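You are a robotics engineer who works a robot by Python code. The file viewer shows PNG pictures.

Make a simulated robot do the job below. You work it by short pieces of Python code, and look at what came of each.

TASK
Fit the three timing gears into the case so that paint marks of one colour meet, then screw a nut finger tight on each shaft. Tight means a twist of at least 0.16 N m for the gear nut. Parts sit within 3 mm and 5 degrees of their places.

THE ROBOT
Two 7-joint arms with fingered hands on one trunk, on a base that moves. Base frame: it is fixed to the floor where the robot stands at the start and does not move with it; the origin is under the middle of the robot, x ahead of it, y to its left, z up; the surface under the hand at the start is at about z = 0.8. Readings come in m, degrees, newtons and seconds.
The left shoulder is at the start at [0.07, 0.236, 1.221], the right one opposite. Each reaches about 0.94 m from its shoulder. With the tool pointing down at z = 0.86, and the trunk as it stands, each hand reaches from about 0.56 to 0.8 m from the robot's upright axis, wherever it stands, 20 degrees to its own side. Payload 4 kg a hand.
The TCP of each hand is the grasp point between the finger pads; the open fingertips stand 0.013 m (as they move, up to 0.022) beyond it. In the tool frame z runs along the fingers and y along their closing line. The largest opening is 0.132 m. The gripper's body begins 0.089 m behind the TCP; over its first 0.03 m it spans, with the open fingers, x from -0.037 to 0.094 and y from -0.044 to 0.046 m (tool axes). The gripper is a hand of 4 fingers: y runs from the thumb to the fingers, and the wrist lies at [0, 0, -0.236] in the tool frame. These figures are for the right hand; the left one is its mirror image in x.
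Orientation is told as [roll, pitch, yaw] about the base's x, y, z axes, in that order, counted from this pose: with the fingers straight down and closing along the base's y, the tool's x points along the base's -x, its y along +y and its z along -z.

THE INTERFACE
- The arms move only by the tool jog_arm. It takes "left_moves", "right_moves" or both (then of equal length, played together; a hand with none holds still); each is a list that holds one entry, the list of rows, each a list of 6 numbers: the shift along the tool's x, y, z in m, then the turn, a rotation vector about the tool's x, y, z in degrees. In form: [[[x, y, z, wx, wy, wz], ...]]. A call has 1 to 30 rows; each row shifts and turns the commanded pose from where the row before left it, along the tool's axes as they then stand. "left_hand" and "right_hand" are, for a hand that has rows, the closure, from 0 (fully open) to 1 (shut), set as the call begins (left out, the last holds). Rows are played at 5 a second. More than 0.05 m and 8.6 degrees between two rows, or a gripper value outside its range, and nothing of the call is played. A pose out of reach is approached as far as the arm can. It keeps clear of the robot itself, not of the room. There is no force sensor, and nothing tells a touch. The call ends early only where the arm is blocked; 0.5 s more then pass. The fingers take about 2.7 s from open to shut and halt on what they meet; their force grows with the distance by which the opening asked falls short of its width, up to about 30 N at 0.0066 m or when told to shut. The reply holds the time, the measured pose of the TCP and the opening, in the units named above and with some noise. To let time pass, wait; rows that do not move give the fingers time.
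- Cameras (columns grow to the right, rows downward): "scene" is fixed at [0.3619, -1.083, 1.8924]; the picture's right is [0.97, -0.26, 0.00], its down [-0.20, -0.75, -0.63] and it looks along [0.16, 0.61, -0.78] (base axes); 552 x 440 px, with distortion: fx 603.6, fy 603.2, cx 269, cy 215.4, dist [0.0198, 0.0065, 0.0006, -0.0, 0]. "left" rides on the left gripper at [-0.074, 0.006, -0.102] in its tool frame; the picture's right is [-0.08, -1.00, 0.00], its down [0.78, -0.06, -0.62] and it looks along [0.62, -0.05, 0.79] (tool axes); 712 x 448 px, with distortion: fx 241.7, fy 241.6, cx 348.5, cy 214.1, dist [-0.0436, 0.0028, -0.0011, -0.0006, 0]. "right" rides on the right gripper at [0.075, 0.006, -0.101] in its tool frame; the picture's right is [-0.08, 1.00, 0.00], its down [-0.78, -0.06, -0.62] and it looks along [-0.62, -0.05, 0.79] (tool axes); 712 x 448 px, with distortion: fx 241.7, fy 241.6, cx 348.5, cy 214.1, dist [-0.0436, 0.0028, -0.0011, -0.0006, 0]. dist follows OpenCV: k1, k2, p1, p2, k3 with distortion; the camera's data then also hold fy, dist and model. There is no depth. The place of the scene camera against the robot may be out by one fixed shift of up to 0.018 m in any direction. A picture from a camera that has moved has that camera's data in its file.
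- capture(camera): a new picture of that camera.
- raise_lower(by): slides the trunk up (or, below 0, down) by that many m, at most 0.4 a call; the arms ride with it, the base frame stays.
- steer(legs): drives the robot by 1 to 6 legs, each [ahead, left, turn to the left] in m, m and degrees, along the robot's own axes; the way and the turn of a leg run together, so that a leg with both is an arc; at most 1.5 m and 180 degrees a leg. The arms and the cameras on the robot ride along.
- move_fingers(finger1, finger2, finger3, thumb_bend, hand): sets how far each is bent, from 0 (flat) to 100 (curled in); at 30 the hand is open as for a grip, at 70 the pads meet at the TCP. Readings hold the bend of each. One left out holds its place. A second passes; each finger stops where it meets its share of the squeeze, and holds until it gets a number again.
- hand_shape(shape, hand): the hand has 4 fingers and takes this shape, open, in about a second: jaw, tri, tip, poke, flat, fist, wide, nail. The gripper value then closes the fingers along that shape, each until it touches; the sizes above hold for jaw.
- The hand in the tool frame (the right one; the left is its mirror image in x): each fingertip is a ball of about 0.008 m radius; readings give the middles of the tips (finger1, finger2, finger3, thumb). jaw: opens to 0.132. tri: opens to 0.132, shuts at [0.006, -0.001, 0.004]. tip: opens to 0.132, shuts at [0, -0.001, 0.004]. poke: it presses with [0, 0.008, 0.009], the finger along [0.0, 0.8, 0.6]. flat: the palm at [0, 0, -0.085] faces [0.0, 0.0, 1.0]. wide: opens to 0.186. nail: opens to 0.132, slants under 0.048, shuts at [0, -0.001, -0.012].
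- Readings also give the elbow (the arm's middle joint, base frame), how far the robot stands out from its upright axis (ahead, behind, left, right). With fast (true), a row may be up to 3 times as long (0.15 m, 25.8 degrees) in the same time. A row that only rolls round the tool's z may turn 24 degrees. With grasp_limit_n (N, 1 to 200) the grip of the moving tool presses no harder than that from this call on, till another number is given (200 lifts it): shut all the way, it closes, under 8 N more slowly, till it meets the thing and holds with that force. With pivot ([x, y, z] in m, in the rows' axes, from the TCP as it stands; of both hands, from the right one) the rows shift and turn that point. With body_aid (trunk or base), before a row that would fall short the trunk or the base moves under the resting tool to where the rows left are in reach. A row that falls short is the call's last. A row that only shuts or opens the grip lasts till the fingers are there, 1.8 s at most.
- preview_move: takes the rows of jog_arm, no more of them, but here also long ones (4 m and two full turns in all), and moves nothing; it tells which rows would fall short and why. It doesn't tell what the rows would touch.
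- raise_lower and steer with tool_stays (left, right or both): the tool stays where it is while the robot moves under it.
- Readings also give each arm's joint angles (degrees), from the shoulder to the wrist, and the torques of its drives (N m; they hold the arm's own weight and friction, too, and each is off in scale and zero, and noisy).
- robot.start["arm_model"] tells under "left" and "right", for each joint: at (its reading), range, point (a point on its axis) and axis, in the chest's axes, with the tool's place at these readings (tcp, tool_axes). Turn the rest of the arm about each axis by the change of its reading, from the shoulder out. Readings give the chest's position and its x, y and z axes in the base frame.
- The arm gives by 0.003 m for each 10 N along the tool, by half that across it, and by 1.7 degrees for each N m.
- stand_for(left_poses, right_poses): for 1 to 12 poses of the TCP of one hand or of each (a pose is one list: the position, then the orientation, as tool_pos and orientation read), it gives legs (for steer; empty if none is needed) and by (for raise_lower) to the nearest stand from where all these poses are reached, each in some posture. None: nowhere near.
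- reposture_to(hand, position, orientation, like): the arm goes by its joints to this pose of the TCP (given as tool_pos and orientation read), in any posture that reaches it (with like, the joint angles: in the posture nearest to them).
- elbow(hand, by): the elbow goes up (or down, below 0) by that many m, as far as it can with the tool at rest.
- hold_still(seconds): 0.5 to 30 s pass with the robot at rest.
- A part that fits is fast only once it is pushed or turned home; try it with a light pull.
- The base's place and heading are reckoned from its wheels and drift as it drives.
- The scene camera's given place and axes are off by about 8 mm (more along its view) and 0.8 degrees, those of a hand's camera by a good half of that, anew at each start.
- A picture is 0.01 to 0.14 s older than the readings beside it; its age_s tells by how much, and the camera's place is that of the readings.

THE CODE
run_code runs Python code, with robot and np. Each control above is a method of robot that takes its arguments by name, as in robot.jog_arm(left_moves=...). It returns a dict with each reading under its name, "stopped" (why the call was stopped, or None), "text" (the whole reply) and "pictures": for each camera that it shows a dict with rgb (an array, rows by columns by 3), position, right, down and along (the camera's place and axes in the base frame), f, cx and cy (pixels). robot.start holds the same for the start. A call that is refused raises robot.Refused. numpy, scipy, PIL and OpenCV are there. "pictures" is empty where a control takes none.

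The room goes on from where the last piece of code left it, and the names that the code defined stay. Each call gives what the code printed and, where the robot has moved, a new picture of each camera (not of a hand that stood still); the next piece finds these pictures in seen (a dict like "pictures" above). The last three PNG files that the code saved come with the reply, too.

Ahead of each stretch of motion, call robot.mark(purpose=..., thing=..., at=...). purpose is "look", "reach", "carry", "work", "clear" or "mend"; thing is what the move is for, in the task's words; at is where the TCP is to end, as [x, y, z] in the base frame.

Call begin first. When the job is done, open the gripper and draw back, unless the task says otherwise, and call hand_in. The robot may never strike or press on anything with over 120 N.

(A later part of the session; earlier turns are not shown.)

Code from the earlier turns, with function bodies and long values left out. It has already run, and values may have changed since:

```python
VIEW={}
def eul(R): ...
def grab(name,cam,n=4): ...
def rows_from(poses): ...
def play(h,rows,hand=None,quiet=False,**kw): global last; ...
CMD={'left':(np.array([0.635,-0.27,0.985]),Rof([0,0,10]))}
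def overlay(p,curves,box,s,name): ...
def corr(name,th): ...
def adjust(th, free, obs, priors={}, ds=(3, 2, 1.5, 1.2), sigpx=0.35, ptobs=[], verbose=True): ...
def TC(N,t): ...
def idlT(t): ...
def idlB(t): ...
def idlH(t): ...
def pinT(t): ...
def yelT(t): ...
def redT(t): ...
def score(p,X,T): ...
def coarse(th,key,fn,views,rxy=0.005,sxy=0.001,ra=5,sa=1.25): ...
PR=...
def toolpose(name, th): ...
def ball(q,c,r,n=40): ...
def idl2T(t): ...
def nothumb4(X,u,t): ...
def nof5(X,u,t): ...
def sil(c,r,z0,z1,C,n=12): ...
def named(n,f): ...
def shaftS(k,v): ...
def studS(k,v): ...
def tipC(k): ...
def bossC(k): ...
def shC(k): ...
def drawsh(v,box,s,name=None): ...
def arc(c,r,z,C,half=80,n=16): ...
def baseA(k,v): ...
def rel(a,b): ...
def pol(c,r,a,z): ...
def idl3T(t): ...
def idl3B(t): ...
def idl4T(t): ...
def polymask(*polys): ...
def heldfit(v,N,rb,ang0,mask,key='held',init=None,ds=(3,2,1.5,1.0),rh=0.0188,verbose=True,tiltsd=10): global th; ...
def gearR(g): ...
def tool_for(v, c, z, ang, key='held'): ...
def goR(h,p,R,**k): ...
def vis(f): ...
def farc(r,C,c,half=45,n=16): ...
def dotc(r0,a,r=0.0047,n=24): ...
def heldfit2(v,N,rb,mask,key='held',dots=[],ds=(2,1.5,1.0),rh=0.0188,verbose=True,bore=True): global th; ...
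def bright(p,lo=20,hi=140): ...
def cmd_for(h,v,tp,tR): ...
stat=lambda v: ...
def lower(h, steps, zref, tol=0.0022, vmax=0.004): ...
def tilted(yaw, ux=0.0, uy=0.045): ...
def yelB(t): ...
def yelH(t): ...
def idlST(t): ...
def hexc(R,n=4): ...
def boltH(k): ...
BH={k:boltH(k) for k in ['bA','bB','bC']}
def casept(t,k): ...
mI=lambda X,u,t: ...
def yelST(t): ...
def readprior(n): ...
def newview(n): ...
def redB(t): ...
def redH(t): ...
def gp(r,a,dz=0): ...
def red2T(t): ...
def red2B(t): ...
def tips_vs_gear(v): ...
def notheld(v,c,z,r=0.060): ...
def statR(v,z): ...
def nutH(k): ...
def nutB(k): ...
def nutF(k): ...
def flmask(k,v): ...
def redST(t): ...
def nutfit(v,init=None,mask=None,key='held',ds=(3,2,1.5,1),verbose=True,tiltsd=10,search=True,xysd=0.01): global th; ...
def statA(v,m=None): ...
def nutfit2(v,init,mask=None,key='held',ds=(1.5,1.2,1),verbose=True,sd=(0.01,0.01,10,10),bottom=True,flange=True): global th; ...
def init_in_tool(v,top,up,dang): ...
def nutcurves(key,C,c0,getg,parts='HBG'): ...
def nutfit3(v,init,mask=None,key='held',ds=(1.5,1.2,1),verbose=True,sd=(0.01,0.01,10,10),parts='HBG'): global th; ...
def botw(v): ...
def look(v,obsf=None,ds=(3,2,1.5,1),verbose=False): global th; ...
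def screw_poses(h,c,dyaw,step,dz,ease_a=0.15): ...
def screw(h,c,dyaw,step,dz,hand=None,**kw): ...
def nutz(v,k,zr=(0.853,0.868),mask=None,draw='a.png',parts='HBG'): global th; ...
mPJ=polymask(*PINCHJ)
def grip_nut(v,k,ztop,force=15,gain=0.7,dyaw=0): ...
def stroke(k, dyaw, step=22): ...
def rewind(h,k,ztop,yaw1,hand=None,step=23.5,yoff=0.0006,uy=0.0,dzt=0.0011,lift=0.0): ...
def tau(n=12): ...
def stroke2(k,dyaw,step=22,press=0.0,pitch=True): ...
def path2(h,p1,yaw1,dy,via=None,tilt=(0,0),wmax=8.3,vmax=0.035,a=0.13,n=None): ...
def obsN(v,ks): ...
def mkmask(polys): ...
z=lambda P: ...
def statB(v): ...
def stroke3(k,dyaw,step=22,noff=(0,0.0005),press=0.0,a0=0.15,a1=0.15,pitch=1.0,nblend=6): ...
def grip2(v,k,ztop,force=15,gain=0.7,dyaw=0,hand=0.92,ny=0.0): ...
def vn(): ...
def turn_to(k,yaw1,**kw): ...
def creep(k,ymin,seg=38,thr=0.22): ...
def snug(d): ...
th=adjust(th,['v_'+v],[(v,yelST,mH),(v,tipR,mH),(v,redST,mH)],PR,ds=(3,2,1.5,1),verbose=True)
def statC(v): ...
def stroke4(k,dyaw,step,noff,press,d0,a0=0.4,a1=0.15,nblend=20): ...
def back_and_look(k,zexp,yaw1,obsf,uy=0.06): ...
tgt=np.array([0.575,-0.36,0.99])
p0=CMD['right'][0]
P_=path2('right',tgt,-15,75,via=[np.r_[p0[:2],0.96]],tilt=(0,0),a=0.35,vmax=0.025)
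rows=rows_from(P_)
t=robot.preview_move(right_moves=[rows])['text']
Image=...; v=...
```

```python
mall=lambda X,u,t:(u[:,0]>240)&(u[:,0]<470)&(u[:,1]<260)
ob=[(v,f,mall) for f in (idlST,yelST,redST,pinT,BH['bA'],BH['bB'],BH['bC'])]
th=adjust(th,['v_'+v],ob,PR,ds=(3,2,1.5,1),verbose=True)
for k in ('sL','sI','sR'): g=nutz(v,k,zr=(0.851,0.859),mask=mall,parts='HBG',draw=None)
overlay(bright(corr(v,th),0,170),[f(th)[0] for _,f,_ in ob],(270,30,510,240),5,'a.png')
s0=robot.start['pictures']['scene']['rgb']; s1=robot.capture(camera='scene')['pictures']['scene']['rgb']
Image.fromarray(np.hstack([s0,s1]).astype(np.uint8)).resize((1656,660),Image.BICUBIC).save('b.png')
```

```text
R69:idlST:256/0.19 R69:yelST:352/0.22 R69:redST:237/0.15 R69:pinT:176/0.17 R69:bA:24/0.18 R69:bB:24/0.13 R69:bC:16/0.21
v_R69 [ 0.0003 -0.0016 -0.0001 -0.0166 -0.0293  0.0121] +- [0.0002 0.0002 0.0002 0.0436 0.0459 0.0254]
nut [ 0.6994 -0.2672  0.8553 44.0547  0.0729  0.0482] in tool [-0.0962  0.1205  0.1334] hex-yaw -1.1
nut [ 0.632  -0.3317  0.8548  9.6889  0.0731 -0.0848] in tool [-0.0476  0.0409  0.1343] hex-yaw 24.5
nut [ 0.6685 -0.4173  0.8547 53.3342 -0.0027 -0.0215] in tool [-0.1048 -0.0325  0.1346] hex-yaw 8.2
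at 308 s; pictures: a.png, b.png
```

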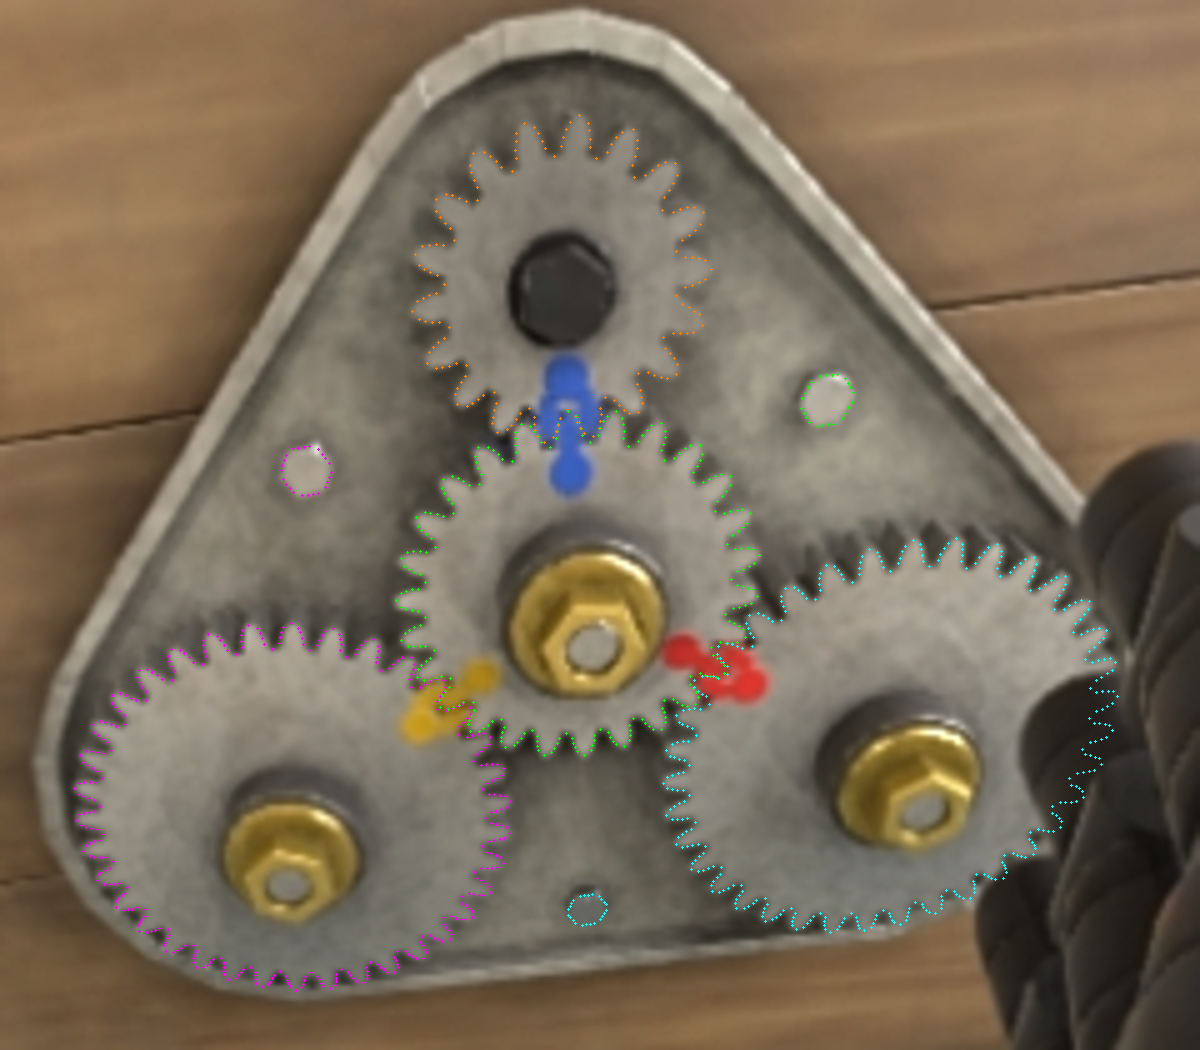

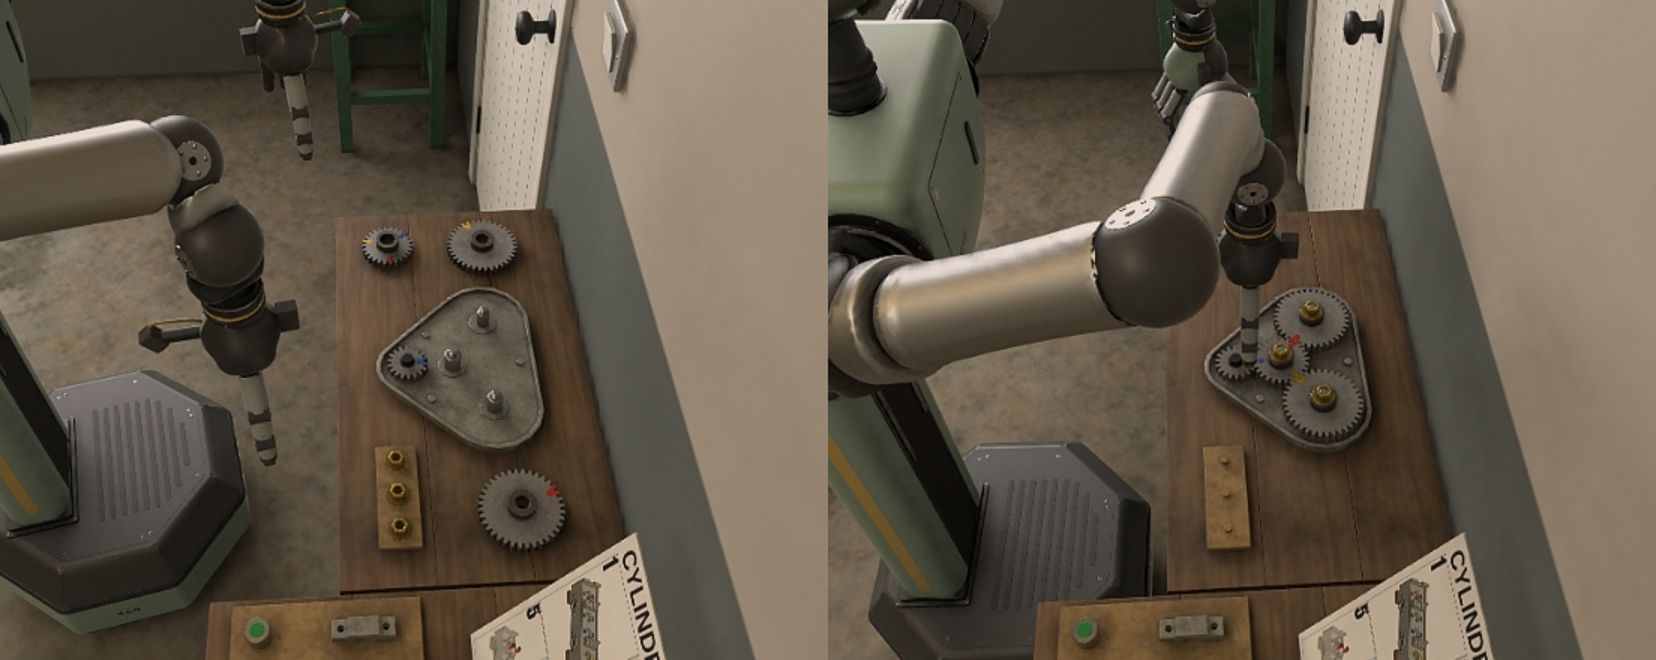

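Request:
hand_in()

```text
Handed in.
```

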